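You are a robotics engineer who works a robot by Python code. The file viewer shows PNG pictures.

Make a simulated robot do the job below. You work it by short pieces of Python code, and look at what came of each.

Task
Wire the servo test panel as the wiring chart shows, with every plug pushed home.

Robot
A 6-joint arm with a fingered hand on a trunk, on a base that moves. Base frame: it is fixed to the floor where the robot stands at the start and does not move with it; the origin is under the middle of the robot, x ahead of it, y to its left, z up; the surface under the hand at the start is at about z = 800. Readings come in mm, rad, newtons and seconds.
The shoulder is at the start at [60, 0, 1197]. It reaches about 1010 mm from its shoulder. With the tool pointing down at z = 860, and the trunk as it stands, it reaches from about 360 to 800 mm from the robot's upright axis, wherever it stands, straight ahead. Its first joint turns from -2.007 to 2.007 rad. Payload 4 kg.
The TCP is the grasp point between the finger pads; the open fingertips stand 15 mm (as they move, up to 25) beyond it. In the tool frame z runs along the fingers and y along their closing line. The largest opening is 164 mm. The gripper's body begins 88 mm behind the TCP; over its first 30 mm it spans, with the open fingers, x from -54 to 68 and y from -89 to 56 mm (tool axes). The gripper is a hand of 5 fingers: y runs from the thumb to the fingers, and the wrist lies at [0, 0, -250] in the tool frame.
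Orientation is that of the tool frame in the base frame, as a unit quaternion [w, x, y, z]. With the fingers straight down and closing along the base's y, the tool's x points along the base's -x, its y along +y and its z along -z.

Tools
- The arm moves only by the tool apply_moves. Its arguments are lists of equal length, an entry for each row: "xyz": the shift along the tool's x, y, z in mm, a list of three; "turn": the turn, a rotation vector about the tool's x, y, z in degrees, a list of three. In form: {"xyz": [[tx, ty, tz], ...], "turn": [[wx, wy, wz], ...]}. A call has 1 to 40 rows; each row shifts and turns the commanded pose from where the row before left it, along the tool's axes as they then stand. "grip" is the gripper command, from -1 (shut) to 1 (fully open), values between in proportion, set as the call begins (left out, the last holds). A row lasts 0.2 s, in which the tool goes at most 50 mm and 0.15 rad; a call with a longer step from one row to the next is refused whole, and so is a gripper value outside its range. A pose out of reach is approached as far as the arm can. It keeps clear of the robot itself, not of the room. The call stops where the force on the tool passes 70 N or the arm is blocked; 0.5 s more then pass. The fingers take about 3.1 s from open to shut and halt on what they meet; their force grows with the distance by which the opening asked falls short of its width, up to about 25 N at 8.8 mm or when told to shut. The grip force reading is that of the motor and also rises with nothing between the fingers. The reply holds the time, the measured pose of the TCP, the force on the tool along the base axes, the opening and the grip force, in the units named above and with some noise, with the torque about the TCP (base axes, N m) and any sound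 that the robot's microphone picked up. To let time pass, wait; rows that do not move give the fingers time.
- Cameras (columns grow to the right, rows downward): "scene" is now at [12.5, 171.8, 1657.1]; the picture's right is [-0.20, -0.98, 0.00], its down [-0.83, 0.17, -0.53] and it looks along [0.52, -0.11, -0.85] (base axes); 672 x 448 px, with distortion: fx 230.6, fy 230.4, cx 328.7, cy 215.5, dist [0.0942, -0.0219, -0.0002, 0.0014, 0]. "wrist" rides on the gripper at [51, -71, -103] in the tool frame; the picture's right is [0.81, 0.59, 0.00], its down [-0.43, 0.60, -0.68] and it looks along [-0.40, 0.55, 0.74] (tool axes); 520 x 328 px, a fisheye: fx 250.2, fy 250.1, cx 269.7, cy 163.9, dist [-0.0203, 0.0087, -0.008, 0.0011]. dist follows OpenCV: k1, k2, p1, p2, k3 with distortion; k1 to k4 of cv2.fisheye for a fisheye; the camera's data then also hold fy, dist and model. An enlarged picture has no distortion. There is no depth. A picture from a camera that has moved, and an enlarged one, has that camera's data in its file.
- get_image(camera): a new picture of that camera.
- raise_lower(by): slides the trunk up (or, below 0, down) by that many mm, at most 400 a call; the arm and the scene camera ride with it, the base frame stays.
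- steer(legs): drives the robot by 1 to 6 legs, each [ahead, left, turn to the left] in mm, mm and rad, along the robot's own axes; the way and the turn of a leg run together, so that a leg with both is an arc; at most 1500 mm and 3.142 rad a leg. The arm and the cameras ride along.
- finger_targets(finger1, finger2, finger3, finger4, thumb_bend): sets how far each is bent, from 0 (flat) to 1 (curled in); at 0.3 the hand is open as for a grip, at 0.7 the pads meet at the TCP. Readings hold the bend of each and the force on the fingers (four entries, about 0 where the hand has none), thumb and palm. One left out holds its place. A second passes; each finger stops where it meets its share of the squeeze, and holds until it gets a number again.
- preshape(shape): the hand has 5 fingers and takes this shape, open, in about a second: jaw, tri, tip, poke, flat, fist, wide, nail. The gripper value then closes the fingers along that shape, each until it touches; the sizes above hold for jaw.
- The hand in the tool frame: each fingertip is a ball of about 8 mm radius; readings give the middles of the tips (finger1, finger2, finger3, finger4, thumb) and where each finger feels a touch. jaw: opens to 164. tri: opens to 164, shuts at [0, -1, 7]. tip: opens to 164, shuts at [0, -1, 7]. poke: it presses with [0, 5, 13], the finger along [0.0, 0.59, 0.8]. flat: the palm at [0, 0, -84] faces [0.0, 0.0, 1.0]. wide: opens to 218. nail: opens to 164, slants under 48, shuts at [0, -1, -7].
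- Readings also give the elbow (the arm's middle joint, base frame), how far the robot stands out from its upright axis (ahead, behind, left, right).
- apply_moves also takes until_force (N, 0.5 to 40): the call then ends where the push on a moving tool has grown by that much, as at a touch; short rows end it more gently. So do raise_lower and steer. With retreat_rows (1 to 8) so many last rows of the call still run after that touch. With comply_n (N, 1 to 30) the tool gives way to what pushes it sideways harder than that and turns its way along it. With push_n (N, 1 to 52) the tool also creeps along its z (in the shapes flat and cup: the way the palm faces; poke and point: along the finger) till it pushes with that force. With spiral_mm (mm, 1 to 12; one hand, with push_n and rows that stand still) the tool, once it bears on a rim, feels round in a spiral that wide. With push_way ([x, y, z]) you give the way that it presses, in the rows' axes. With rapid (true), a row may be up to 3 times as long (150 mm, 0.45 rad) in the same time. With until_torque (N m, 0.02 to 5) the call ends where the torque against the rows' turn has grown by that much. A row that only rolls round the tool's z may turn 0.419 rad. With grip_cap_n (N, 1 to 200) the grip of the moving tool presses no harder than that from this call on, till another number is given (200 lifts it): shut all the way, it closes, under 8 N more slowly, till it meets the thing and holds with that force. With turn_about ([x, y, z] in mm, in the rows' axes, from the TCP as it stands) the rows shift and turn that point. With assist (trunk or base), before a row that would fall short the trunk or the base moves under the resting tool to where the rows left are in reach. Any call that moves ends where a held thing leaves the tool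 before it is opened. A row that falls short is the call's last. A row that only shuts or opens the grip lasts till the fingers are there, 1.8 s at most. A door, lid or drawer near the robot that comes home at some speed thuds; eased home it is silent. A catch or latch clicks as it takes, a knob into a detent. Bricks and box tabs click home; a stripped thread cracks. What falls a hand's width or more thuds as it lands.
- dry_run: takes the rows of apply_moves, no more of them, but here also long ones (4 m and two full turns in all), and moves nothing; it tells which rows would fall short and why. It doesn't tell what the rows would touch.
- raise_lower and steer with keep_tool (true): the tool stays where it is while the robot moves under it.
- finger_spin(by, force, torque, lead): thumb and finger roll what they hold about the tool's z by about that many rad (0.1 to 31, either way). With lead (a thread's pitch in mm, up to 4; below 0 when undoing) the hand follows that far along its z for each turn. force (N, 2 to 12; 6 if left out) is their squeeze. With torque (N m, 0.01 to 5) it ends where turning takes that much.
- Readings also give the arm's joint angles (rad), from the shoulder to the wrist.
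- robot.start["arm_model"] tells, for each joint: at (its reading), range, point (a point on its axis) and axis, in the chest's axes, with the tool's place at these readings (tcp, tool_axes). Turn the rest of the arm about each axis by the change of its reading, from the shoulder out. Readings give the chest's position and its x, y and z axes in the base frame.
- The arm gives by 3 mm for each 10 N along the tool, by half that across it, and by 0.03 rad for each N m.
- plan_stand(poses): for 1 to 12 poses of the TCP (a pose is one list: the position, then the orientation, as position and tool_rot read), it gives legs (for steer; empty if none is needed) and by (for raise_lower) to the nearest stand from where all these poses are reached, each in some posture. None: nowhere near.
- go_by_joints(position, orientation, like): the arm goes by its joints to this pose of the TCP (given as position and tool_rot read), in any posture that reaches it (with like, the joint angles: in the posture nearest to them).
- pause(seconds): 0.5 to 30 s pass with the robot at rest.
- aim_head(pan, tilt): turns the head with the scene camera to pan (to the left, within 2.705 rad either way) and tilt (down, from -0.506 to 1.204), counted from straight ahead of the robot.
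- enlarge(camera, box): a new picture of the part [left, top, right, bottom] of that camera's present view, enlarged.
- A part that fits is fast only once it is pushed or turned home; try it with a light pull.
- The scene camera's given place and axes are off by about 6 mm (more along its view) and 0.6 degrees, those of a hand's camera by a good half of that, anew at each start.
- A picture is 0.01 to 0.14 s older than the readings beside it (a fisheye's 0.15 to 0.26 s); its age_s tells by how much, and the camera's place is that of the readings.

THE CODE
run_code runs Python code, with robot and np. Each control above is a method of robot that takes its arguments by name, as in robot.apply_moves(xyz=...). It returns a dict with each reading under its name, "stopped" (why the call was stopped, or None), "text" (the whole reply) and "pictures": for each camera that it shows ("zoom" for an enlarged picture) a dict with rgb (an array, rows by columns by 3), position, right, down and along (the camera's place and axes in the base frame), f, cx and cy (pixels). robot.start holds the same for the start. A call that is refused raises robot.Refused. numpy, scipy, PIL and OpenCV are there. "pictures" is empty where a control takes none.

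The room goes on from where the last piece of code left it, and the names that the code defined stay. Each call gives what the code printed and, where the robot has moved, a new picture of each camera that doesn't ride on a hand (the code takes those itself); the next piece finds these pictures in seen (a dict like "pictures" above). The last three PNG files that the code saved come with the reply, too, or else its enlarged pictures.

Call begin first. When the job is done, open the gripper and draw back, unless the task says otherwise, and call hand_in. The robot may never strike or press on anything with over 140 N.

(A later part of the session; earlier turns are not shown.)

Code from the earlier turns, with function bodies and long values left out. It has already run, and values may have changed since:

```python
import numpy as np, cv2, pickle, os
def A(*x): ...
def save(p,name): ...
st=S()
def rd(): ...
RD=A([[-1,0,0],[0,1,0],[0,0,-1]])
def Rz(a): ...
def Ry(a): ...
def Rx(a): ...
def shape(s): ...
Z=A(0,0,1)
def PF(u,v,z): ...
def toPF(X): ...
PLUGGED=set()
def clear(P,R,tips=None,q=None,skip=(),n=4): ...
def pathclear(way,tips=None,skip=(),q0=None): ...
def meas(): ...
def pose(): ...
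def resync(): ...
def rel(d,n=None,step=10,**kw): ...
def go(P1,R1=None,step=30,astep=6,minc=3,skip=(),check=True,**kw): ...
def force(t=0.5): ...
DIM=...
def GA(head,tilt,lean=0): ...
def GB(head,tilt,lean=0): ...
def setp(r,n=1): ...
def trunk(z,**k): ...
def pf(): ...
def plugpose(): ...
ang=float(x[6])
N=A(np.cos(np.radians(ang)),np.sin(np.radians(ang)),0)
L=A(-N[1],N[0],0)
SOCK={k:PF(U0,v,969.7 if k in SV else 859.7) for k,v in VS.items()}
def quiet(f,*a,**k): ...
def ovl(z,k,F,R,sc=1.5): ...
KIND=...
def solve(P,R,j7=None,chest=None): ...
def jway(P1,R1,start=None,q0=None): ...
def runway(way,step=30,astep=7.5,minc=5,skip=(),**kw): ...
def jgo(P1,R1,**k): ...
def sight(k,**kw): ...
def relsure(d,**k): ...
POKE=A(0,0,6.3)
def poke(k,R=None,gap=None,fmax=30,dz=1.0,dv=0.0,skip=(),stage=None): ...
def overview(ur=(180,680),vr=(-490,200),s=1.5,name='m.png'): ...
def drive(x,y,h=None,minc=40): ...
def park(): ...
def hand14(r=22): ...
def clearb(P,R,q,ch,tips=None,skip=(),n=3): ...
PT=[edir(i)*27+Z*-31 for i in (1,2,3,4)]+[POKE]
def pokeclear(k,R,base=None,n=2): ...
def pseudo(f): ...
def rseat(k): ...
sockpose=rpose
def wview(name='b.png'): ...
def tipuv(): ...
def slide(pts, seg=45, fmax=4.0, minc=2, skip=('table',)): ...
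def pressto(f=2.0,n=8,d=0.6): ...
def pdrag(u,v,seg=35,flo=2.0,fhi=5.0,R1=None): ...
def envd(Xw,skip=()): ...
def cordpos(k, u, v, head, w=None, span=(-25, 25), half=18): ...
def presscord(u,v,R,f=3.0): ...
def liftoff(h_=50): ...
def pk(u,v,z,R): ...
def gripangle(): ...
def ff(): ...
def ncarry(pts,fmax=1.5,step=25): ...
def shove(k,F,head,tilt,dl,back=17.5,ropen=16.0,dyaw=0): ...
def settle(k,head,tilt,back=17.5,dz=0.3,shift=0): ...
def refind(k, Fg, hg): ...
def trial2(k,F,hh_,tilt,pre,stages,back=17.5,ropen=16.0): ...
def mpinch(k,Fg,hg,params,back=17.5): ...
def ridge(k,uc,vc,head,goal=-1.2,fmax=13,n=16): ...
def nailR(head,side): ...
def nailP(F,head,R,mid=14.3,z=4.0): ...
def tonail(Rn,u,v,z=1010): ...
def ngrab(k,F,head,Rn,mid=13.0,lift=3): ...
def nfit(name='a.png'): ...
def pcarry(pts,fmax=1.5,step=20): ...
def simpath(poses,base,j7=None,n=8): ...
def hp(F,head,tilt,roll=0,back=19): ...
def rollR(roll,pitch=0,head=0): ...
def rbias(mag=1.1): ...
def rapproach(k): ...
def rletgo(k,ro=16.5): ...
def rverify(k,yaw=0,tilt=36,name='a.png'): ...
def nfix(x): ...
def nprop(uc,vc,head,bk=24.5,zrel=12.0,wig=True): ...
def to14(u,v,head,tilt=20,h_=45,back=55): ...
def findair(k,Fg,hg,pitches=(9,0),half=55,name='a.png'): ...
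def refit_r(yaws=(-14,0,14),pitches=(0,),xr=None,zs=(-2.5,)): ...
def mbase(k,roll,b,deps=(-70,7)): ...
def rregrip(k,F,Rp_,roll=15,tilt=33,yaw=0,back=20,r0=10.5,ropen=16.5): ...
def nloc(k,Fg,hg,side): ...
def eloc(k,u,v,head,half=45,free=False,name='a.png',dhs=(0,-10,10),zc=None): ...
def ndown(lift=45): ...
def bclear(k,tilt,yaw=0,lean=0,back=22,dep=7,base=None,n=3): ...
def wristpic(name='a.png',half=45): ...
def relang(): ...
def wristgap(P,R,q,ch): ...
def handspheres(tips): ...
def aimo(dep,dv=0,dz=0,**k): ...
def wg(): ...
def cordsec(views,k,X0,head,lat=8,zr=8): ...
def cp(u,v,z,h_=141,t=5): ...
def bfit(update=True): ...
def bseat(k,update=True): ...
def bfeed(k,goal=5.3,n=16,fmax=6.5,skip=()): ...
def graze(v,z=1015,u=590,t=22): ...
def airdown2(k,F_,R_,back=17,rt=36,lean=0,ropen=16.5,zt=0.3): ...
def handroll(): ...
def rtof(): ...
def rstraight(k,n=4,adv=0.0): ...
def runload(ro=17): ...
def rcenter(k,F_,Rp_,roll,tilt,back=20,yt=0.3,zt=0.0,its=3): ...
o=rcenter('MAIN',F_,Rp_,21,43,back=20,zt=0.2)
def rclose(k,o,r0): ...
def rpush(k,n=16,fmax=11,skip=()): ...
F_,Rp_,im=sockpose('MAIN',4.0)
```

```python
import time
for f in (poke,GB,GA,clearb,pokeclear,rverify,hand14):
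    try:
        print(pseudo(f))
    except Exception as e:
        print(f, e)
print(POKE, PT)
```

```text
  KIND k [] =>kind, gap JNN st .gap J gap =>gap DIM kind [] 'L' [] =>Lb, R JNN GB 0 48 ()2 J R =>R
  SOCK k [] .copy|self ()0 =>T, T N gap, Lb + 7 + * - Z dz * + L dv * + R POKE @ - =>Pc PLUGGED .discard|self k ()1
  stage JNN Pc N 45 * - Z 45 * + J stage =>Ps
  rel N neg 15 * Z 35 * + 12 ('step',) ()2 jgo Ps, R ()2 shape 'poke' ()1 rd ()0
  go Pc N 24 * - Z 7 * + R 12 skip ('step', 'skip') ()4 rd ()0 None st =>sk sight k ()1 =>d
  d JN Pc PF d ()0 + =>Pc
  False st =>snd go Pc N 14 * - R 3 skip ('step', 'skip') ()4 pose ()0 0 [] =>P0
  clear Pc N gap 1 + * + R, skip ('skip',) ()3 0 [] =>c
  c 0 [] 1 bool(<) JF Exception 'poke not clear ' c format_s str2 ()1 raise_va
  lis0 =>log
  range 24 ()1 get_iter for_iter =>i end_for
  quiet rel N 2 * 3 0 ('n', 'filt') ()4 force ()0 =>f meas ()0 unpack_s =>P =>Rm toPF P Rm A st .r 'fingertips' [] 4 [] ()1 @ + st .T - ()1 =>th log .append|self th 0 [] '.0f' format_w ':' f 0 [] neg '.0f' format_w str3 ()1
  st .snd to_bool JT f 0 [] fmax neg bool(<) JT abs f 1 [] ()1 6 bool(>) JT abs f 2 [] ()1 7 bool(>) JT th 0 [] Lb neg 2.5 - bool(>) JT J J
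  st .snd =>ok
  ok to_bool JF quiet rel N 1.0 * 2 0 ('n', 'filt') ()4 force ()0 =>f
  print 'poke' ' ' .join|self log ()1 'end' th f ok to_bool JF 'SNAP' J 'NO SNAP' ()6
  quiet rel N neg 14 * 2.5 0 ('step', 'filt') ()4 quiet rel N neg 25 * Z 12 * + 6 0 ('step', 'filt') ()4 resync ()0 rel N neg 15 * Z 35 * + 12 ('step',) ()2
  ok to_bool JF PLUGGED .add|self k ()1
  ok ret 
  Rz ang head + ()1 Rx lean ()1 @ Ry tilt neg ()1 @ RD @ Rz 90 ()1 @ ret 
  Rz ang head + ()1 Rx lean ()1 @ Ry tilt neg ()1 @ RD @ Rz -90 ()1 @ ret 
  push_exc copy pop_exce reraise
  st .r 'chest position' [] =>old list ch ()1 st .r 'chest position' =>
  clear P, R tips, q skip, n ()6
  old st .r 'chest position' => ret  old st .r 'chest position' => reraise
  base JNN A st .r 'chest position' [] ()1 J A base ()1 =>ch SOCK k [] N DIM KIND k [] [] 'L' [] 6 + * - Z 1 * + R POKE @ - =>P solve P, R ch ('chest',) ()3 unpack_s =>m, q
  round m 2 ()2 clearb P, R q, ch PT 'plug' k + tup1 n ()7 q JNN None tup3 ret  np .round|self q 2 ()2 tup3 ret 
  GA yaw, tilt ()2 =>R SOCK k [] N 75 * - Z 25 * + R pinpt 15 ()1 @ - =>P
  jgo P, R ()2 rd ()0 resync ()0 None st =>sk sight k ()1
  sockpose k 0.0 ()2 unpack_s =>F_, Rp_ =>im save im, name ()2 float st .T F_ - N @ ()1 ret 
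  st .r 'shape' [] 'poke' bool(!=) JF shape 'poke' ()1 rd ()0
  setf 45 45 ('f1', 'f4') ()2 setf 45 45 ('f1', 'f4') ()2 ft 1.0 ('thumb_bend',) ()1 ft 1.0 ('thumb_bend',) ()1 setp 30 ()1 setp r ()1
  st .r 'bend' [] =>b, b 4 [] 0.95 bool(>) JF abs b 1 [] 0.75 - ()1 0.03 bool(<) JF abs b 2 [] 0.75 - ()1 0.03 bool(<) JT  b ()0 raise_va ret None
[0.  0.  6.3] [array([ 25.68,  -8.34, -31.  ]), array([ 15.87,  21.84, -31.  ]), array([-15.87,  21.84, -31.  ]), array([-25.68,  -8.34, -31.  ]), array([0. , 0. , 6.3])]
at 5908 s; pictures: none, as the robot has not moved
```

```python
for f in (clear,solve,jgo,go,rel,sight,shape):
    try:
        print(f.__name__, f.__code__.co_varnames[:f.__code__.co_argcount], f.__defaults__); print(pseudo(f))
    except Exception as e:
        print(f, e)
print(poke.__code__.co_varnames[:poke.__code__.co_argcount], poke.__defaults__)
print(st.r['joints'] if 'joints' in st.r else st.r.keys())
```

```text
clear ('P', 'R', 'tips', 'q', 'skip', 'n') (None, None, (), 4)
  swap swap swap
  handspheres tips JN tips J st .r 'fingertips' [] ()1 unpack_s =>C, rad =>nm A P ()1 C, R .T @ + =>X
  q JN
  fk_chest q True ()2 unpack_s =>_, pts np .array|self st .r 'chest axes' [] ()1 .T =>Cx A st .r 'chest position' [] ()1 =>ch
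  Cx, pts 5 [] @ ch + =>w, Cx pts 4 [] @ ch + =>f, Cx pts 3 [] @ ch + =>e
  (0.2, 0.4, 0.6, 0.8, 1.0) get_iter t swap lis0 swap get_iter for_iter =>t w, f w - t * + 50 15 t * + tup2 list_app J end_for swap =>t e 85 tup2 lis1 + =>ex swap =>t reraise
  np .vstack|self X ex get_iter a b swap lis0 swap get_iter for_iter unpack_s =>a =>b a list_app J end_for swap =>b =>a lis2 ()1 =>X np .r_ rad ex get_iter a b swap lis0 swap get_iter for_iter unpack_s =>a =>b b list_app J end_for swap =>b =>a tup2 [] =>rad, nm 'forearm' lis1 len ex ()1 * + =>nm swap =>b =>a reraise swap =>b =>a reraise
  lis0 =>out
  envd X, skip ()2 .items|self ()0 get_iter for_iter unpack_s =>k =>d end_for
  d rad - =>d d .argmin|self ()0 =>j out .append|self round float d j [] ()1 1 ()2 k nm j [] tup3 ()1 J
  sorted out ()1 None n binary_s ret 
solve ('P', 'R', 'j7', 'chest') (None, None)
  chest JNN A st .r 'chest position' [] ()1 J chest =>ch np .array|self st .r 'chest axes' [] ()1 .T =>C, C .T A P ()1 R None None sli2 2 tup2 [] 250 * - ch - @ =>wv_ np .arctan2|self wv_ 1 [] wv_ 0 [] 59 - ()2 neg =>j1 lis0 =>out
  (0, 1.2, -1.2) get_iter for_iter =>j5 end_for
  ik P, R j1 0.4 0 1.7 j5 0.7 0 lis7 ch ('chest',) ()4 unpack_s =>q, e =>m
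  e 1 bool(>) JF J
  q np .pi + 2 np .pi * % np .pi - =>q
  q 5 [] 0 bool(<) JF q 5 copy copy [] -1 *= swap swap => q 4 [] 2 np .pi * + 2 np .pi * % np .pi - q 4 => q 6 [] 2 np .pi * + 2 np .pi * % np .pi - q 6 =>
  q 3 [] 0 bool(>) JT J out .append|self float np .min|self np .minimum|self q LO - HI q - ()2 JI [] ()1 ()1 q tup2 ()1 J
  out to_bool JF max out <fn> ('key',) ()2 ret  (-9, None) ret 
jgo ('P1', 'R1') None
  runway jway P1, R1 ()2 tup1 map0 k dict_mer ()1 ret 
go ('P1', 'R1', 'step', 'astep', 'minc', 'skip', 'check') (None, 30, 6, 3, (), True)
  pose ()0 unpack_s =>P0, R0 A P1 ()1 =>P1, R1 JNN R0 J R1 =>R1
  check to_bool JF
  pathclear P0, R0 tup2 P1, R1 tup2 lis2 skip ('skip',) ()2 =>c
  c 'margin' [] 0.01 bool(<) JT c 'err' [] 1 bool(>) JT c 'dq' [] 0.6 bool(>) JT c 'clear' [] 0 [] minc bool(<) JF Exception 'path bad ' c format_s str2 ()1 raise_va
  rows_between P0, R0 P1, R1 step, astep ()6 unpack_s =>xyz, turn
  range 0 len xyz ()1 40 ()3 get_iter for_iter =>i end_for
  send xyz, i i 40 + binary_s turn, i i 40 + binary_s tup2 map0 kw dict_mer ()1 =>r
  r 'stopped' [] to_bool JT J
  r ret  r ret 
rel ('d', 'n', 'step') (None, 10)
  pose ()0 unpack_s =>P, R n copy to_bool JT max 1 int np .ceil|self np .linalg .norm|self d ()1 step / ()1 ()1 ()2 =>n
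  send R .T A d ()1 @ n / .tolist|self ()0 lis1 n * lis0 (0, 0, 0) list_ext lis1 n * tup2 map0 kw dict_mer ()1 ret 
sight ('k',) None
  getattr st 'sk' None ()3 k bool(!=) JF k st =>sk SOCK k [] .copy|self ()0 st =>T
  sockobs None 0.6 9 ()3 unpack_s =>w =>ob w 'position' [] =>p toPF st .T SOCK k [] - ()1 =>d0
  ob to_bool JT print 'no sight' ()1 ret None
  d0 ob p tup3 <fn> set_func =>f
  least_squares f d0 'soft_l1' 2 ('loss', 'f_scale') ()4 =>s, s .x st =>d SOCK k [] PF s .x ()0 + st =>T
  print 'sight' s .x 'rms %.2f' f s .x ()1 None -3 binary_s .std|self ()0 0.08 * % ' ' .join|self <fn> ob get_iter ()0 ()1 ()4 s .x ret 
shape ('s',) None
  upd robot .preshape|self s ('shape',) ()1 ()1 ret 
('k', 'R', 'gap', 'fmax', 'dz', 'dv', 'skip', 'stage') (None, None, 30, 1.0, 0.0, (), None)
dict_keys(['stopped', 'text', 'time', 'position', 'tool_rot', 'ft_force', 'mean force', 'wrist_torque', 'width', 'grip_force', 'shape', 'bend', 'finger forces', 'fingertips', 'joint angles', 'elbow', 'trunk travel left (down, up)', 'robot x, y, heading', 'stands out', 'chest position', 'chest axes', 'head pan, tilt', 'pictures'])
at 5908 s; pictures: none, as the robot has not moved
```

```python
def GS(yaw,tilt,spin,lean=0):
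    return Rz(ang+yaw)@Rx(lean)@Ry(-tilt)@RD@Rz(spin)
ch0=A(st.r['chest position']); print(ch0, st.r['joint angles'], st.r['robot x, y, heading'])
def scanpoke(k,chs,yaws,tilts,spins,leans=(0,)):
    res=[]
    for ch in chs:
      for yaw in yaws:
        for tilt in tilts:
          for spin in spins:
           for lean in leans:
            R=GS(yaw,tilt,spin,lean)
            worst=(99,); mm=9
            for back in (DIM[KIND[k]]['L']+6, 62):
                P=SOCK[k]-N*back-R@POKE
                m,q=solve(P,R,chest=ch)
                mm=min(mm,m)
                if q is None: worst=(-99,); break
                c=clearb(P,R,q,ch,PT,('plug'+k,),2)
                if c[0][0]<worst[0]: worst=c[0]
            res.append((worst[0],round(mm,2),yaw,tilt,spin,lean,tuple(np.round(ch)),worst))
    res.sort(key=lambda r:-min(r[0],r[1]*100))
    return res
t0=time.time()
res=scanpoke('MAIN',[ch0],(0,15,30),(35,50,65),(-90,-45,0,45,90,135,180,-135))
print(time.time()-t0)
for r in res[:25]: print(r)
```

```text
[-139.  -377.5 1230. ] [-0.803, 1.121, 0.0, 1.035, -0.897, 0.309, -1.513] [-141.0, -383.7, -0.015]
14.044468402862549
(11.3, 1.07, 30, 50, -45, 0, (np.float64(-139.0), np.float64(-378.0), np.float64(1230.0)), (11.3, 'chart', 'palm'))
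(7.2, 0.75, 30, 35, -45, 0, (np.float64(-139.0), np.float64(-378.0), np.float64(1230.0)), (7.2, 'chart', 'palm'))
(7.0, 1.05, 30, 50, -90, 0, (np.float64(-139.0), np.float64(-378.0), np.float64(1230.0)), (7.0, 'upper', 'f1l0'))
(6.8, 1.07, 30, 50, 0, 0, (np.float64(-139.0), np.float64(-378.0), np.float64(1230.0)), (6.8, 'upper', 'f4l1'))
(13.7, 0.05, 30, 65, -90, 0, (np.float64(-139.0), np.float64(-378.0), np.float64(1230.0)), (13.7, 'lamp', 'f1l0'))
(18.8, 0.05, 30, 65, -45, 0, (np.float64(-139.0), np.float64(-378.0), np.float64(1230.0)), (18.8, 'chart', 'palm'))
(17.5, 0.05, 30, 65, 0, 0, (np.float64(-139.0), np.float64(-378.0), np.float64(1230.0)), (17.5, 'chart', 'palm'))
(15.5, 0.05, 30, 65, 45, 0, (np.float64(-139.0), np.float64(-378.0), np.float64(1230.0)), (15.5, 'upper', 'f4l0'))
(16.8, 0.05, 30, 65, 90, 0, (np.float64(-139.0), np.float64(-378.0), np.float64(1230.0)), (16.8, 'upper', 'f3l1'))
(18.5, 0.05, 30, 65, -135, 0, (np.float64(-139.0), np.float64(-378.0), np.float64(1230.0)), (18.5, 'upper', 'f1l1'))
(4.7, 0.64, 15, 35, -45, 0, (np.float64(-139.0), np.float64(-378.0), np.float64(1230.0)), (4.7, 'chart', 'palm'))
(4.0, 0.55, 15, 35, -90, 0, (np.float64(-139.0), np.float64(-378.0), np.float64(1230.0)), (4.0, 'chart', 'palm'))
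(4.0, 0.27, 30, 50, -135, 0, (np.float64(-139.0), np.float64(-378.0), np.float64(1230.0)), (4.0, 'upper', 'f1l1'))
(3.2, 1.07, 30, 50, 45, 0, (np.float64(-139.0), np.float64(-378.0), np.float64(1230.0)), (3.2, 'upper', 'f4l0'))
(1.3, 1.07, 30, 50, 90, 0, (np.float64(-139.0), np.float64(-378.0), np.float64(1230.0)), (1.3, 'upper', 'f3l0'))
(1.1, 0.73, 15, 65, -135, 0, (np.float64(-139.0), np.float64(-378.0), np.float64(1230.0)), (1.1, 'chart', 'palm'))
(0.7, 0.05, 30, 50, 180, 0, (np.float64(-139.0), np.float64(-378.0), np.float64(1230.0)), (0.7, 'upper', 'f2l0'))
(0.2, 0.98, 15, 50, 0, 0, (np.float64(-139.0), np.float64(-378.0), np.float64(1230.0)), (0.2, 'chart', 'palm'))
(0.1, 0.98, 15, 50, -90, 0, (np.float64(-139.0), np.float64(-378.0), np.float64(1230.0)), (0.1, 'chart', 'palm'))
(-0.1, 0.64, 15, 35, 180, 0, (np.float64(-139.0), np.float64(-378.0), np.float64(1230.0)), (-0.1, 'upper', 'f2l0'))
(-0.2, 0.98, 15, 50, 45, 0, (np.float64(-139.0), np.float64(-378.0), np.float64(1230.0)), (-0.2, 'chart', 'palm'))
(-0.5, 0.73, 15, 65, -45, 0, (np.float64(-139.0), np.float64(-378.0), np.float64(1230.0)), (-0.5, 'chart', 'palm'))
(-0.8, 0.73, 15, 65, 0, 0, (np.float64(-139.0), np.float64(-378.0), np.float64(1230.0)), (-0.8, 'chart', 'palm'))
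(-1.5, 0.64, 15, 35, 45, 0, (np.float64(-139.0), np.float64(-378.0), np.float64(1230.0)), (-1.5, 'upper', 'f3l1'))
(-1.6, 0.55, 15, 50, -135, 0, (np.float64(-139.0), np.float64(-378.0), np.float64(1230.0)), (-1.6, 'chart', 'palm'))
at 5908 s; pictures: none, as the robot has not moved
```

```python
res=scanpoke('MAIN',[ch0],(25,32,40),(50,56),(-60,-45,-30))
for r in res[:12]: print(r[:6],r[7])
w=robot.get_image(camera='wrist')['pictures']['wrist']
from PIL import Image
Image.fromarray(w['rgb']).resize((1040,656),Image.LANCZOS).save('w.png')
s=robot.get_image(camera='scene')['pictures']['scene']
Image.fromarray(s['rgb']).resize((1008,672),Image.LANCZOS).save('s.png')
print(toPF(pose()[0]), st.r['bend'])
```

```text
(19.8, 0.19, 32, 56, -60, 0) (19.8, 'chart', 'palm')
(17.6, 1.07, 32, 50, -60, 0) (17.6, 'lamp', 'f1l0')
(17.4, 0.19, 32, 56, -45, 0) (17.4, 'chart', 'palm')
(21.6, 0.16, 40, 50, -45, 0) (21.6, 'upper', 'cam')
(14.3, 0.19, 32, 56, -30, 0) (14.3, 'chart', 'palm')
(14.2, 1.07, 32, 50, -45, 0) (14.2, 'chart', 'palm')
(11.4, 1.07, 32, 50, -30, 0) (11.4, 'chart', 'palm')
(11.3, 0.69, 25, 56, -60, 0) (11.3, 'chart', 'palm')
(8.7, 1.05, 25, 50, -60, 0) (8.7, 'chart', 'palm')
(7.3, 0.42, 40, 50, -60, 0) (7.3, 'lamp', 'f1l0')
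(6.7, 0.69, 25, 56, -45, 0) (6.7, 'chart', 'palm')
(4.5, 1.05, 25, 50, -45, 0) (4.5, 'chart', 'palm')
[588.15 136.3  984.03] [0.65, 0.75, 0.76, 0.65, 1.0]
at 5908 s; pictures: w.png, s.png
```

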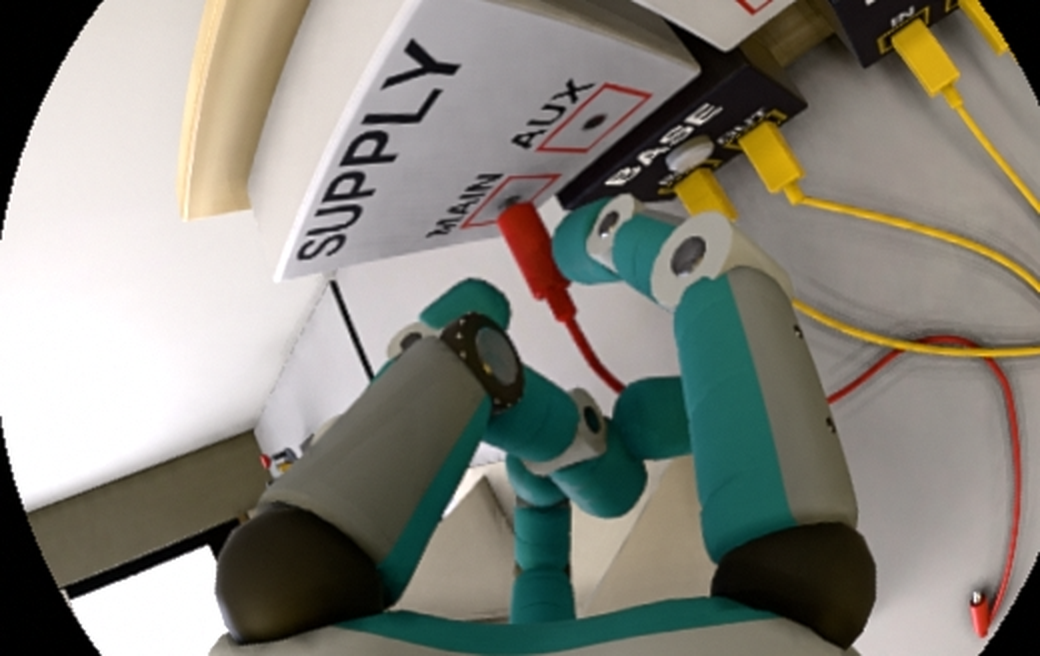

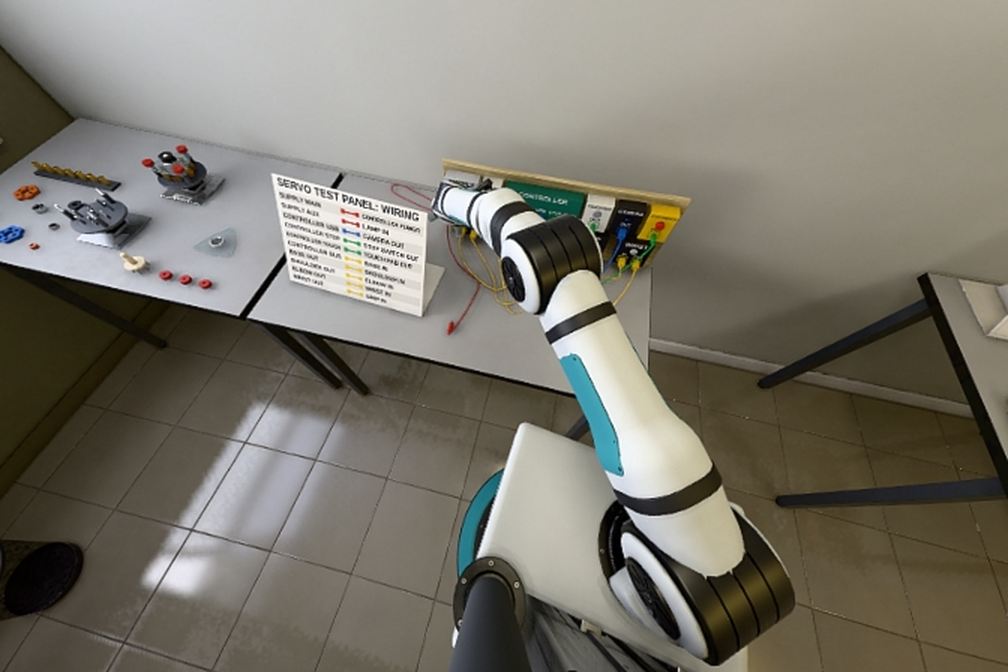

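```python
res=scanpoke('MAIN',[ch0],(30,33,36),(50,53),(-40,-25,-10,5))
for r in res[:20]:
    R=GS(r[2],r[3],r[4]); print(r[:5],r[7],np.round(toPF(R@A([0,.59,.8])),2))
print(pseudo(pathclear)); print(pseudo(jway)); print(pseudo(runway))
```

```text
(18.9, 0.3, 36, 50, -40) (18.9, 'chart', 'palm') [ 0.03  0.58 -0.8 ]
(16.3, 0.3, 36, 50, -25) (16.3, 'chart', 'palm') [ 0.05  0.7  -0.71]
(16.1, 0.31, 33, 53, -40) (16.1, 'chart', 'palm') [ 0.1   0.6  -0.78]
(14.4, 1.03, 33, 50, -40) (14.4, 'chart', 'palm') [ 0.06  0.58 -0.8 ]
(14.2, 0.31, 33, 53, -10) (14.2, 'chart', 'palm') [ 0.17  0.8  -0.56]
(13.8, 0.31, 33, 53, -25) (13.8, 'chart', 'palm') [ 0.12  0.71 -0.68]
(12.3, 1.03, 33, 50, -25) (12.3, 'chart', 'palm') [ 0.09  0.69 -0.71]
(11.5, 0.64, 30, 53, -40) (11.5, 'chart', 'palm') [ 0.13  0.6  -0.78]
(11.2, 1.03, 33, 50, -10) (11.2, 'upper', 'f4l1') [ 0.14  0.79 -0.59]
(11.1, 0.3, 36, 50, -10) (11.1, 'upper', 'f4l1') [ 0.1   0.79 -0.59]
(10.5, 0.64, 30, 53, -10) (10.5, 'chart', 'palm') [ 0.21  0.79 -0.56]
(10.1, 1.07, 30, 50, -40) (10.1, 'chart', 'palm') [ 0.09  0.58 -0.8 ]
(9.7, 1.07, 30, 50, -10) (9.7, 'chart', 'palm') [ 0.18  0.78 -0.59]
(9.7, 0.64, 30, 53, -25) (9.7, 'chart', 'palm') [ 0.16  0.71 -0.68]
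(8.5, 1.07, 30, 50, -25) (8.5, 'chart', 'palm') [ 0.12  0.69 -0.71]
(8.4, 0.64, 30, 53, 5) (8.4, 'upper', 'f4l1') [ 0.29  0.84 -0.44]
(7.3, 0.31, 33, 53, 5) (7.3, 'upper', 'f4l1') [ 0.24  0.86 -0.44]
(5.1, 1.07, 30, 50, 5) (5.1, 'upper', 'f4l1') [ 0.27  0.83 -0.47]
(4.1, 1.03, 33, 50, 5) (4.1, 'upper', 'f4l1') [ 0.22  0.84 -0.47]
(3.3, 0.3, 36, 50, 5) (3.3, 'upper', 'f4l1') [ 0.18  0.86 -0.47]
  q0 JNN A st .r 'joint angles' [] ()1 J q0 =>q, way 0 [] unpack_s =>P0, R0 (999,) =>worst 9 =>m 0 =>e 0 =>dq
  way 1 None binary_s get_iter for_iter unpack_s =>P1, R1 end_for
  A P1 ()1 =>P1 Rot .from_matrix|self R0 .T R1 @ ()1 .as_rotvec|self ()0 =>w max 1 int np .ceil|self max np .linalg .norm|self P1, P0 - ()1 20 / np .linalg .norm|self w ()1 0.1 / ()2 ()1 ()1 ()2 =>n
  range 1 n 1 + ()2 get_iter for_iter =>i end_for
  P0, P1 P0 - i * n / + =>P R0 Rot .from_rotvec|self w, i * n / ()1 .as_matrix|self ()0 @ =>R
  ik P R q ()3 unpack_s =>q2 =>er =>mm max dq np .abs|self q2 q - ()1 .max|self ()0 ()2 =>dq q2 =>q min m mm ()2 =>m max e er ()2 =>e
  min worst clear P R tips, q skip ()5 0 [] ()2 =>worst J
  P1, R1 =>R0, P0 J
  dict q round m 2 ()2 round e 1 ()2 round float dq ()1 2 ()2 worst ('q', 'margin', 'err', 'dq', 'clear') ()5 ret 
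  start copy to_bool JT pose ()0 unpack_s =>P0, R0 q0 JNN A st .r 'joint angles' [] ()1 J q0 =>q0 solve P1, R1 ()2 unpack_s =>m, q1
  m 0.02 bool(<) JF Exception 'no posture ' m format_s ' ' q1 format_s str4 ()1 raise_va
  np .array|self st .r 'chest axes' [] ()1 .T =>C max 2 int np .abs|self q1, q0 - ()1 .max|self ()0 0.25 / ()1 1 + ()2 =>n, P0 R0 tup2 lis1 =>way
  range 1 n ()2 get_iter for_iter =>i end_for
  i, n / =>t, way .append|self P0 A P1 ()1 P0 - t * + C fk_chest q0, q1 q0 - t * + ()1 1 [] @ tup2 ()1 J
  way A P1 ()1 R1 tup2 lis1 + ret 
  pathclear way, skip ('skip',) ()2 =>c
  c 'margin' [] 0.01 bool(<) JT c 'err' [] 1 bool(>) JT c 'dq' [] 0.7 bool(>) JT c 'clear' [] 0 [] minc bool(<) JF Exception 'path bad ' c format_s str2 ()1 raise_va
  lis0 =>xyz lis0 =>turn
  zip way None -1 binary_s way 1 None binary_s ()2 get_iter for_iter unpack_s unpack_s =>Pa, Ra unpack_s =>Pb, Rb end_for
  rows_between Pa, Ra A Pb ()1 Rb, step astep ()6 unpack_s =>a, b xyz, a += =>xyz, turn b += =>turn J
  range 0 len xyz ()1 40 ()3 get_iter for_iter =>i end_for
  send xyz, i i 40 + binary_s turn, i i 40 + binary_s tup2 map0 kw dict_mer ()1 =>r
  r 'stopped' [] to_bool JT J Exception 'stopped ' r 'stopped' [] + ()1 raise_va
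  r ret
at 5908 s; pictures: none, as the robot has not moved
```

```python
Rk=GS(33,51,-40)
P0,R0=pose()
P1=P0+Z*35-L*15-N*8
P2=P1+Z*25-L*50-N*25
print(pathclear([(P0,R0),(P1,R0),(P2,R0)],skip=('plugMAIN',)))
Pc=SOCK['MAIN']-N*(3.7+DIM[KIND['MAIN']]['L']+7)-Rk@POKE
Ps=Pc-N*60+Z*55-L*35
print(toPF(Pc),toPF(Ps),toPF(P2))
print(pathclear([(Ps,Rk),(Pc-N*24+Z*7,Rk),(Pc,Rk)],tips=PT,skip=('plugMAIN',),q0=solve(Ps,Rk)[1]))
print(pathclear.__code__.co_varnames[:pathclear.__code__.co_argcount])
Pr=Pc-N*14
print(pathclear([(Pc,Rk),(Pr,Rk),(Pr-N*25+Z*12,Rk),(Pr-N*40+Z*47,Rk)],tips=PT,skip=('plugMAIN',),q0=solve(Pc,Rk)[1]))
```

```text
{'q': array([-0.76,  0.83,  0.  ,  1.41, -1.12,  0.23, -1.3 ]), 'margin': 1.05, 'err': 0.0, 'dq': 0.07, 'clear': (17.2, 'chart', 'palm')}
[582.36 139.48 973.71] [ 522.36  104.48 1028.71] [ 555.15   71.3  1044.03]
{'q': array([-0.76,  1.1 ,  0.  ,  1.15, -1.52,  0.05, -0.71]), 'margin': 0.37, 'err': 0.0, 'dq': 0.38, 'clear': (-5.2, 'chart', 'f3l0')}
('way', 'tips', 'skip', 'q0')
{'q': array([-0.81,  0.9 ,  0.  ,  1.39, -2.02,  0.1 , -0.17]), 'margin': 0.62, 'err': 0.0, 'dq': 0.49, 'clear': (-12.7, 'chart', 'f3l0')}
at 5908 s; pictures: none, as the robot has not moved
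```

```python
for (yaw,tilt,spin) in ((33,51,-40),(36,52,-40),(36,52,-55),(34,54,-50)):
  Rk=GS(yaw,tilt,spin)
  Pc=SOCK['MAIN']-N*(3.7+DIM[KIND['MAIN']]['L']+7)-Rk@POKE
  way=[Pc-N*20+Z*45-L*45,Pc-N*20+Z*7,Pc-N*14,Pc,Pc+N*6]
  for ch in (ch0,ch0+[0,0,80],ch0+[0,0,140],ch0+[0,90,40],ch0+[0,120,0]):
    out=[]
    for P in way:
        m,q=solve(P,Rk,chest=ch)
        c=clearb(P,Rk,q,ch,PT,('plugMAIN',),2) if q is not None else [(-99,)]
        out.append((c[0],round(m,2),round(q[5],2) if q is not None else None))
    print((yaw,tilt,spin),ch,min(o[0] for o in out),[o[1] for o in out],[float(o[2]) if o[2] is not None else None for o in out])
```

```text
(33, 51, -40) [-139.  -377.5 1230. ] (14.4, 'chart', 'palm') [0.12, 0.83, 0.86, 1.11, 1.08] [0.05, 0.07, 0.07, 0.05, 0.05]
(33, 51, -40) [-139.  -377.5 1310. ] (14.4, 'chart', 'palm') [-0.14, 0.26, 0.27, 0.38, 0.47] [0.15, 0.13, 0.12, 0.08, 0.07]
(33, 51, -40) [-139.  -377.5 1370. ] (14.4, 'chart', 'palm') [-0.17, 0.15, 0.16, 0.24, 0.3] [0.2, 0.16, 0.14, 0.1, 0.09]
(33, 51, -40) [-139.  -287.5 1270. ] (14.4, 'chart', 'palm') [0.04, -0.19, -0.17, -0.1, -0.07] [0.23, 0.22, 0.22, 0.19, 0.18]
(33, 51, -40) [-139.  -257.5 1230. ] (14.4, 'chart', 'palm') [0.24, -0.03, -0.01, 0.07, 0.11] [0.22, 0.22, 0.21, 0.19, 0.18]
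(36, 52, -40) [-139.  -377.5 1230. ] (19.5, 'chart', 'palm') [0.13, -0.09, -0.15, -0.2, 0.14] [0.08, 0.07, 0.06, 0.03, 0.02]
(36, 52, -40) [-139.  -377.5 1310. ] (19.5, 'chart', 'palm') [-0.09, -0.19, -0.22, -0.26, -0.2] [0.18, 0.14, 0.13, 0.1, 0.08]
(36, 52, -40) [-139.  -377.5 1370. ] (19.5, 'chart', 'palm') [-0.13, -0.21, -0.23, -0.26, -0.22] [0.23, 0.18, 0.16, 0.12, 0.1]
(36, 52, -40) [-139.  -287.5 1270. ] (19.5, 'chart', 'palm') [0.22, 0.02, 0.04, 0.12, 0.16] [0.27, 0.26, 0.26, 0.23, 0.22]
(36, 52, -40) [-139.  -257.5 1230. ] (19.5, 'chart', 'palm') [0.4, 0.16, 0.18, 0.27, 0.31] [0.26, 0.26, 0.26, 0.24, 0.23]
(36, 52, -55) [-139.  -377.5 1230. ] (17.6, 'lamp', 'f1l0') [0.13, -0.09, -0.15, -0.2, 0.14] [0.08, 0.07, 0.06, 0.03, 0.02]
(36, 52, -55) [-139.  -377.5 1310. ] (17.6, 'lamp', 'f1l0') [-0.09, -0.19, -0.22, -0.26, -0.2] [0.18, 0.14, 0.13, 0.1, 0.08]
(36, 52, -55) [-139.  -377.5 1370. ] (17.6, 'lamp', 'f1l0') [-0.13, -0.21, -0.23, -0.26, -0.22] [0.23, 0.18, 0.16, 0.12, 0.1]
(36, 52, -55) [-139.  -287.5 1270. ] (17.6, 'lamp', 'f1l0') [0.22, 0.02, 0.04, 0.12, 0.16] [0.27, 0.26, 0.26, 0.23, 0.22]
(36, 52, -55) [-139.  -257.5 1230. ] (17.6, 'lamp', 'f1l0') [0.4, 0.16, 0.18, 0.27, 0.31] [0.26, 0.26, 0.26, 0.24, 0.23]
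(34, 54, -50) [-139.  -377.5 1230. ] (20.7, 'chart', 'palm') [-0.26, 0.12, 0.1, 0.11, 0.12] [0.14, 0.13, 0.12, 0.09, 0.08]
(34, 54, -50) [-139.  -377.5 1310. ] (20.7, 'chart', 'palm') [-0.26, -0.03, -0.04, -0.05, -0.06] [0.23, 0.2, 0.19, 0.16, 0.14]
(34, 54, -50) [-139.  -377.5 1370. ] (20.7, 'chart', 'palm') [-0.27, -0.06, -0.07, -0.08, -0.08] [0.29, 0.23, 0.22, 0.18, 0.16]
(34, 54, -50) [-139.  -287.5 1270. ] (20.7, 'chart', 'palm') [0.03, -0.15, -0.13, -0.08, -0.06] [0.32, 0.31, 0.3, 0.28, 0.27]
(34, 54, -50) [-139.  -257.5 1230. ] (20.7, 'chart', 'palm') [0.18, -0.03, -0.01, 0.05, 0.07] [0.3, 0.3, 0.3, 0.28, 0.27]
at 5908 s; pictures: none, as the robot has not moved
```

```python
Rk=GS(34,51,-42)
Pc=SOCK['MAIN']-N*(3.7+DIM[KIND['MAIN']]['L']+7)-Rk@POKE
way=[Pc-N*20+Z*45-L*45,Pc-N*20+Z*7,Pc+N*6]
rs=[]
for x in (-200,-139,-60):
  for y in (-470,-377,-250,-150,-50):
    for z in (1150,1230,1340):
      if z<1200 and x>-130: continue
      ch=A([x,y,z],dtype=float) if False else np.array([x,y,z],float)
      out=[]
      for P in way:
        m,q=solve(P,Rk,chest=ch)
        if q is None: out=None;break
        out.append((m,q[5],q[4],clearb(P,Rk,q,ch,PT,('plugMAIN',),2)[0]))
      if out: rs.append((round(min(o[0] for o in out),2),round(min(o[1] for o in out),2),[round(o[2],2) for o in out],(x,y,z),min(o[3] for o in out)))
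rs.sort(key=lambda r:-min(r[0],r[1]))
for r in rs[:12]: print(r)
```

```text
(0.56, np.float64(0.46), [np.float64(2.14), np.float64(2.3), np.float64(2.21)], (-200, -50, 1340), (16.4, 'chart', 'palm'))
(0.55, np.float64(0.45), [np.float64(2.08), np.float64(2.31), np.float64(2.24)], (-139, -50, 1230), (16.4, 'chart', 'palm'))
(0.79, np.float64(0.4), [np.float64(1.86), np.float64(2.08), np.float64(1.98)], (-200, -50, 1230), (16.4, 'chart', 'palm'))
(0.6, np.float64(0.38), [np.float64(1.77), np.float64(2.04), np.float64(1.97)], (-139, -50, 1150), (16.4, 'chart', 'palm'))
(0.82, np.float64(0.37), [np.float64(1.56), np.float64(1.78), np.float64(1.69)], (-200, -50, 1150), (16.4, 'chart', 'palm'))
(0.37, np.float64(0.55), [np.float64(2.33), np.float64(2.49), np.float64(2.43)], (-139, -50, 1340), (16.4, 'chart', 'palm'))
(0.39, np.float64(0.35), [np.float64(2.32), np.float64(2.47), np.float64(2.35)], (-200, -150, 1340), (16.4, 'chart', 'palm'))
(0.33, np.float64(0.53), [np.float64(2.31), np.float64(2.54), np.float64(2.49)], (-60, -50, 1230), (16.4, 'chart', 'palm'))
(0.32, np.float64(0.33), [np.float64(2.31), np.float64(2.54), np.float64(2.44)], (-139, -150, 1230), (16.4, 'chart', 'palm'))
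(0.64, np.float64(0.28), [np.float64(1.99), np.float64(2.22), np.float64(2.07)], (-200, -150, 1230), (16.4, 'chart', 'palm'))
(0.62, np.float64(0.25), [np.float64(1.91), np.float64(2.24), np.float64(2.12)], (-139, -150, 1150), (16.4, 'chart', 'palm'))
(0.84, np.float64(0.24), [np.float64(1.57), np.float64(1.81), np.float64(1.66)], (-200, -150, 1150), (16.4, 'chart', 'palm'))
at 5908 s; pictures: none, as the robot has not moved
```

```python
go(P1,R0,12,skip=('plugMAIN',)); go(P2,R0,20,skip=('plugMAIN',))
P3=P2+Z*110-L*90-N*50
print(pathclear([pose(),(P3,R0)]))
go(P3,R0,30)
import types
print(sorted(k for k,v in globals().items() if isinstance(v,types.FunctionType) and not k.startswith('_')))
print(toPF(pose()[0]),st.r['joint angles'])
```

```text
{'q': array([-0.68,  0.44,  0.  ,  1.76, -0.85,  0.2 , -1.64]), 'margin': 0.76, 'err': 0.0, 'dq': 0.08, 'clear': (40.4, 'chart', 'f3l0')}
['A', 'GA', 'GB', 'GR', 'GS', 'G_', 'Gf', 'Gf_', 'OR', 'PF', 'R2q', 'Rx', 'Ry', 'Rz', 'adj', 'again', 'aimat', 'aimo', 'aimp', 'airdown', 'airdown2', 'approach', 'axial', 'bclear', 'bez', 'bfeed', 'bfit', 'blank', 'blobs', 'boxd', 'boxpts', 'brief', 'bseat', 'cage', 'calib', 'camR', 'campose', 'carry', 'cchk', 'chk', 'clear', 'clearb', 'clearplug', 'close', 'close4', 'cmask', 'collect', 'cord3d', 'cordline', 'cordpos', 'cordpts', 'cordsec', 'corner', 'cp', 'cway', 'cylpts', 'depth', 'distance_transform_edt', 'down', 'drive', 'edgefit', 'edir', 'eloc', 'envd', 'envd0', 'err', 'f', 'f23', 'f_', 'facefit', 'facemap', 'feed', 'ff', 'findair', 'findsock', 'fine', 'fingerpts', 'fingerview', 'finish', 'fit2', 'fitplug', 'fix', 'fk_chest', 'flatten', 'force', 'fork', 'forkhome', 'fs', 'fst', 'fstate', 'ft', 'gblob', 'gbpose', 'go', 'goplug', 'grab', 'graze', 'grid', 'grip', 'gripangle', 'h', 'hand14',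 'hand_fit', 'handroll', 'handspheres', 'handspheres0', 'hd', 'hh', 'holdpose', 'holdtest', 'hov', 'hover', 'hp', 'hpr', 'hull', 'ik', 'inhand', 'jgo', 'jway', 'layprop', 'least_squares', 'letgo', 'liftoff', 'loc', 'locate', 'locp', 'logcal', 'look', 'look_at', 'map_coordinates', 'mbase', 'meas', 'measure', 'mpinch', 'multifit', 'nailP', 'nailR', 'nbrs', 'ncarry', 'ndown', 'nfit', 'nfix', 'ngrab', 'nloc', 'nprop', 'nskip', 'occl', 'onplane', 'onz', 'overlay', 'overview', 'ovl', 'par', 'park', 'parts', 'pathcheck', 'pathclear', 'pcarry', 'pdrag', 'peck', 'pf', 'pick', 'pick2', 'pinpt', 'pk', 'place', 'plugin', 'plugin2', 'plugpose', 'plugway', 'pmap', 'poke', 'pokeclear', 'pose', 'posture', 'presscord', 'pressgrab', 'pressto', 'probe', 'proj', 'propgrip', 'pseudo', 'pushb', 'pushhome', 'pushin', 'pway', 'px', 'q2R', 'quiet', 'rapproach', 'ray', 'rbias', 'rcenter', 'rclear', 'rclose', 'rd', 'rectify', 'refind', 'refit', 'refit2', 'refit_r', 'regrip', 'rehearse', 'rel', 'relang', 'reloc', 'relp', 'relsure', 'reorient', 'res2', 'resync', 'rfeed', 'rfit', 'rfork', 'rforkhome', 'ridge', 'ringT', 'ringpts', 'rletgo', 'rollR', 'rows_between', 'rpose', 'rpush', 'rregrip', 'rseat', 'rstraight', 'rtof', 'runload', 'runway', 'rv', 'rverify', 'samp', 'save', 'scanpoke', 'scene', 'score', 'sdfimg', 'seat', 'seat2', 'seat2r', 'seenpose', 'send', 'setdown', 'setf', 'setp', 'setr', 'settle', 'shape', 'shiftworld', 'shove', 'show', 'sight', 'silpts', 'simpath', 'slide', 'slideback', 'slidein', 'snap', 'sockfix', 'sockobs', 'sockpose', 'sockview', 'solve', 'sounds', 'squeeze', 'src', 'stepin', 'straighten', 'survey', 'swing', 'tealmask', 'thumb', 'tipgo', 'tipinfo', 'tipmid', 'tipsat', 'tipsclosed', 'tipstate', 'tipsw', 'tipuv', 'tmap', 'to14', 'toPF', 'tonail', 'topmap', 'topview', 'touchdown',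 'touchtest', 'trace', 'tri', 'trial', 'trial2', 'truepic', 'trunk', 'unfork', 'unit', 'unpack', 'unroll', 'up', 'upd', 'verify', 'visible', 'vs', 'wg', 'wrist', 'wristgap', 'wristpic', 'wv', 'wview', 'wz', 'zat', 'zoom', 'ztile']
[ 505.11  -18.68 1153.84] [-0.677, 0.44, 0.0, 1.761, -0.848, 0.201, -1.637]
at 5912 s; pictures: scene
```

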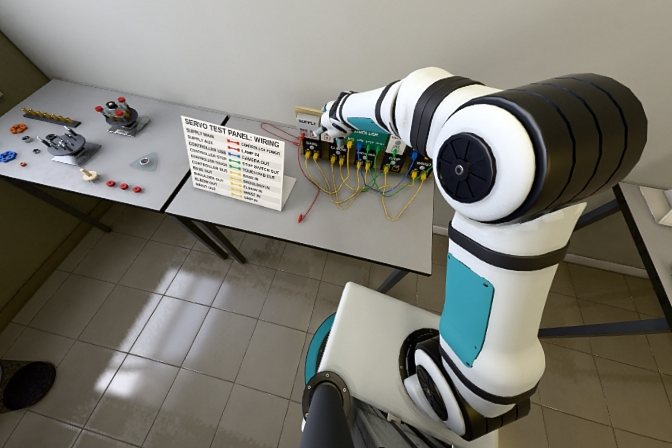

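```python
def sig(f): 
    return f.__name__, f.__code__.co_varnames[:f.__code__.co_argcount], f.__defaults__
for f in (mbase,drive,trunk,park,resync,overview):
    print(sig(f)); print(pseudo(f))
```

```text
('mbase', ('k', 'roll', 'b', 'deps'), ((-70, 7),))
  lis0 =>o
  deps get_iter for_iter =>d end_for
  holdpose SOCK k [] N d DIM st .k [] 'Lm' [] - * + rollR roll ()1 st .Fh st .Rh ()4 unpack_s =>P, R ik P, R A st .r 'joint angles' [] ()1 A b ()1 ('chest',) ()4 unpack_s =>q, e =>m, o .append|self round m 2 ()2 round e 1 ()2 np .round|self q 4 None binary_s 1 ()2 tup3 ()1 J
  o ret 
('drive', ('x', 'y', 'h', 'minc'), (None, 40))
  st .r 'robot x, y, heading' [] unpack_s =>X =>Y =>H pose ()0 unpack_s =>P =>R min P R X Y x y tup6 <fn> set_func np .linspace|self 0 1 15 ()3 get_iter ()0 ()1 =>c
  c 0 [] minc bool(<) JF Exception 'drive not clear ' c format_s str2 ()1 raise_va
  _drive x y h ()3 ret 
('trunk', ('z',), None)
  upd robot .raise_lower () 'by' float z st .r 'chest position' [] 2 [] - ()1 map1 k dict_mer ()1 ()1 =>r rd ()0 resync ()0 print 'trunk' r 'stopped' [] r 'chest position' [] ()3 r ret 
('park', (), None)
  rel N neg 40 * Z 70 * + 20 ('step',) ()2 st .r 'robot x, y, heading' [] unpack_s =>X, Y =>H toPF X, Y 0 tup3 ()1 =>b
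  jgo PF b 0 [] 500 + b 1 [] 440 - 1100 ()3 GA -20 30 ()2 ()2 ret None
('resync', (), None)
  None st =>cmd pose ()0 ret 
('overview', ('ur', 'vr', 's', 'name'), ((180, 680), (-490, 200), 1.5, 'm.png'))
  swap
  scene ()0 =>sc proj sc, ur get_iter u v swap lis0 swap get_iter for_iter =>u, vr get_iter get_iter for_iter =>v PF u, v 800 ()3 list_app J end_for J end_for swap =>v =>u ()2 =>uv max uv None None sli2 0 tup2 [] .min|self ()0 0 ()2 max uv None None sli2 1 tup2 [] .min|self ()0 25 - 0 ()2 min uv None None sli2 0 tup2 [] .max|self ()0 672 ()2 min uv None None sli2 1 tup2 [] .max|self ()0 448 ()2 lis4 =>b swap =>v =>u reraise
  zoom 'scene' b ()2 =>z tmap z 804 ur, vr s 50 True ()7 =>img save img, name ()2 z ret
at 5912 s; pictures: none, as the robot has not moved
```

```python
P,R=pose()
Pu=PF(470,-150,1190)
print(pathclear([(P,R),(Pu,R)]))
go(Pu,R,30)
r=drive(-139,-50,0)
rd(); resync()
print(st.r['robot x, y, heading'],st.r['chest position'],toPF(pose()[0]),st.r['joint angles'])
Ps=Pc-N*25+Z*110-L*80
w_=jway(Ps,Rk); print(pathclear(w_))
```

```text
{'q': array([-0.47,  0.17,  0.  ,  2.04,  0.  ,  0.11, -2.62]), 'margin': 0.38, 'err': 0.0, 'dq': 0.22, 'clear': (151.5, 'upper', 'f1l2')}
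drive None [-141.5, -42.1, -0.001]
[-141.5, -42.1, -0.001] [-138.1, -42.5, 1230.1] [ 502.97  191.04 1190.32] [-0.469, 0.169, 0.0, 2.035, -0.007, 0.12, -2.611]
{'q': array([-0.07,  0.46,  0.  ,  1.99,  1.76,  0.48,  1.77]), 'margin': 0.46, 'err': 0.0, 'dq': 0.08, 'clear': (58.7, 'upper', 'f1l2')}
at 5917 s; pictures: scene
```

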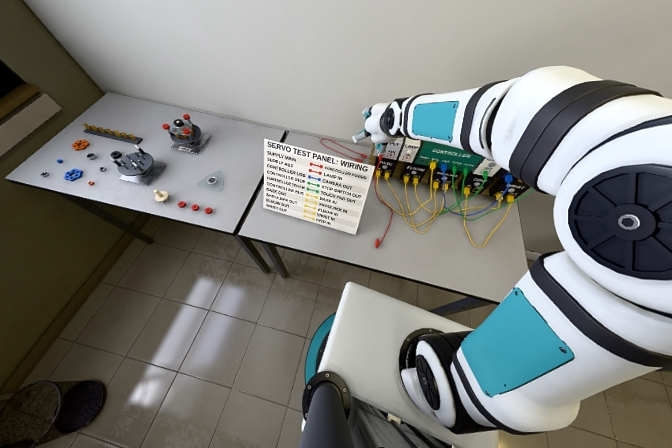

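```python
jgo(Ps,Rk); shape('poke'); rd(); resync()
print(st.r['joint angles'],st.r['fingertips'])
S1=Pc-N*20+Z*45-L*45; S2=Pc-N*22+Z*12-L*5
print(pathclear([pose(),(S1,Rk),(S2,Rk),(Pc-N*14,Rk),(Pc+N*6,Rk)],skip=('plugMAIN',)))
go(S1,Rk,20); go(S2,Rk,12,skip=('plugMAIN',)); rd()
st.sk=None; d=sight('MAIN'); print(d)
w=robot.get_image(camera='wrist')['pictures']['wrist']
Image.fromarray(w['rgb']).resize((1040,656),Image.LANCZOS).save('w.png')
```

```text
[-0.072, 0.461, 0.0, 1.986, 1.758, 0.478, 1.775] [[25.7, -8.2, -31.5], [15.8, 21.3, -31.3], [-16.2, 22.9, -32.6], [-26.5, -8.0, -32.4], [0.9, -0.2, 7.1]]
{'q': array([-0.23,  0.77,  0.  ,  1.83,  2.24,  0.46,  1.39]), 'margin': 0.56, 'err': 0.0, 'dq': 0.09, 'clear': (18.5, 'chart', 'f3l0')}
sight [ 0.84 -0.93 -0.1 ] rms 0.00 AUX
[ 0.84 -0.93 -0.1 ]
at 5934 s; pictures: scene, w.png
```

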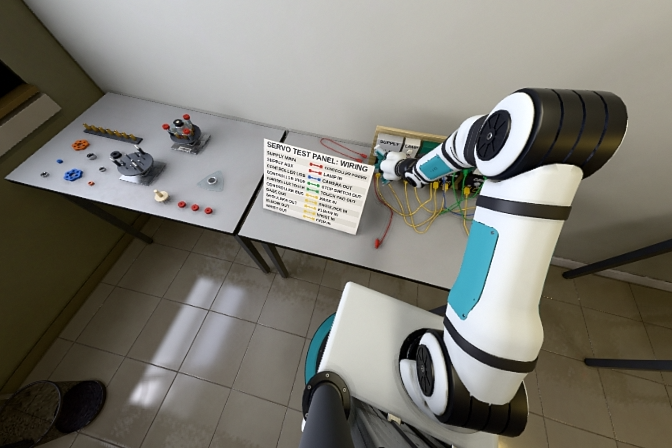

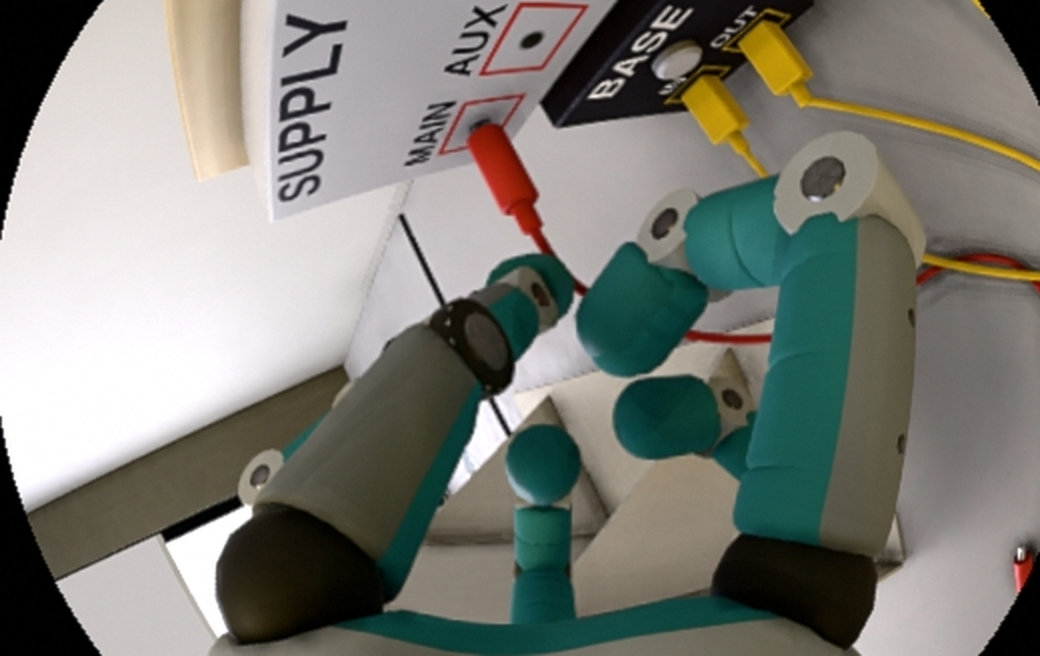

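```python
def poke2(k,Pc,R,fmax=22,fy=6,fz=7):
    Lb=DIM[KIND[k]]['L']
    st.snd=False
    go(Pc-N*14,R,3,skip=('plug'+k,))
    log=[]
    for i in range(24):
        quiet(rel,N*2,n=3,filt=0); f=force(); P,Rm=meas()
        th=toPF(P+Rm@A(st.r['fingertips'][4])-st.T)
        log.append(f'{th[0]:.0f}:{-f[0]:.0f}')
        if st.snd or f[0]<-fmax or abs(f[1])>fy or abs(f[2])>fz or th[0]>-Lb-2.5: break
    ok=st.snd
    if ok:
        quiet(rel,N*1.0,n=2,filt=0); f=force()
    print('poke',' '.join(log),'end',th,f,'SNAP' if ok else 'NO SNAP')
    quiet(rel,-N*14,step=2.5,filt=0); resync()
    if ok: PLUGGED.add(k)
    return ok
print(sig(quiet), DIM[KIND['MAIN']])
Pc2=Pc+PF(d)-Rk@A([0.9,-0.2,0.8])
ok=poke2('MAIN',Pc2,Rk)
w=robot.get_image(camera='wrist')['pictures']['wrist']
Image.fromarray(w['rgb']).resize((1040,656),Image.LANCZOS).save('w.png')
```

```text
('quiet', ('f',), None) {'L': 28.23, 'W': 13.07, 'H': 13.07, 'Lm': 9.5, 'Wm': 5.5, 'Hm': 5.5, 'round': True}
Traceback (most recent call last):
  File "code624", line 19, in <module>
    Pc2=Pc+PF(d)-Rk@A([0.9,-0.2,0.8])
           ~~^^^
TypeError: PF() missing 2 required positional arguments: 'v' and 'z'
at 5934 s; pictures: none, as the robot has not moved
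```

```python
Pc2=Pc+PF(*d)-Rk@A([0.9,-0.2,0.8])
print(toPF(Pc2-Pc))
ok=poke2('MAIN',Pc2,Rk)
w=robot.get_image(camera='wrist')['pictures']['wrist']
Image.fromarray(w['rgb']).resize((1040,656),Image.LANCZOS).save('w.png')
```

```text
[ 0.18 -0.47  0.82]
poke -51:2 -49:3 -49:4 -49:7 -48:9 -48:11 -48:13 -46:14 -46:18 -39:19 -38:15 -37:15 -38:17 -38:19 -37:22 end [-37.3   -1.21   1.08] [-22.24  -1.89   2.96] NO SNAP
at 5960 s; pictures: scene, w.png
```

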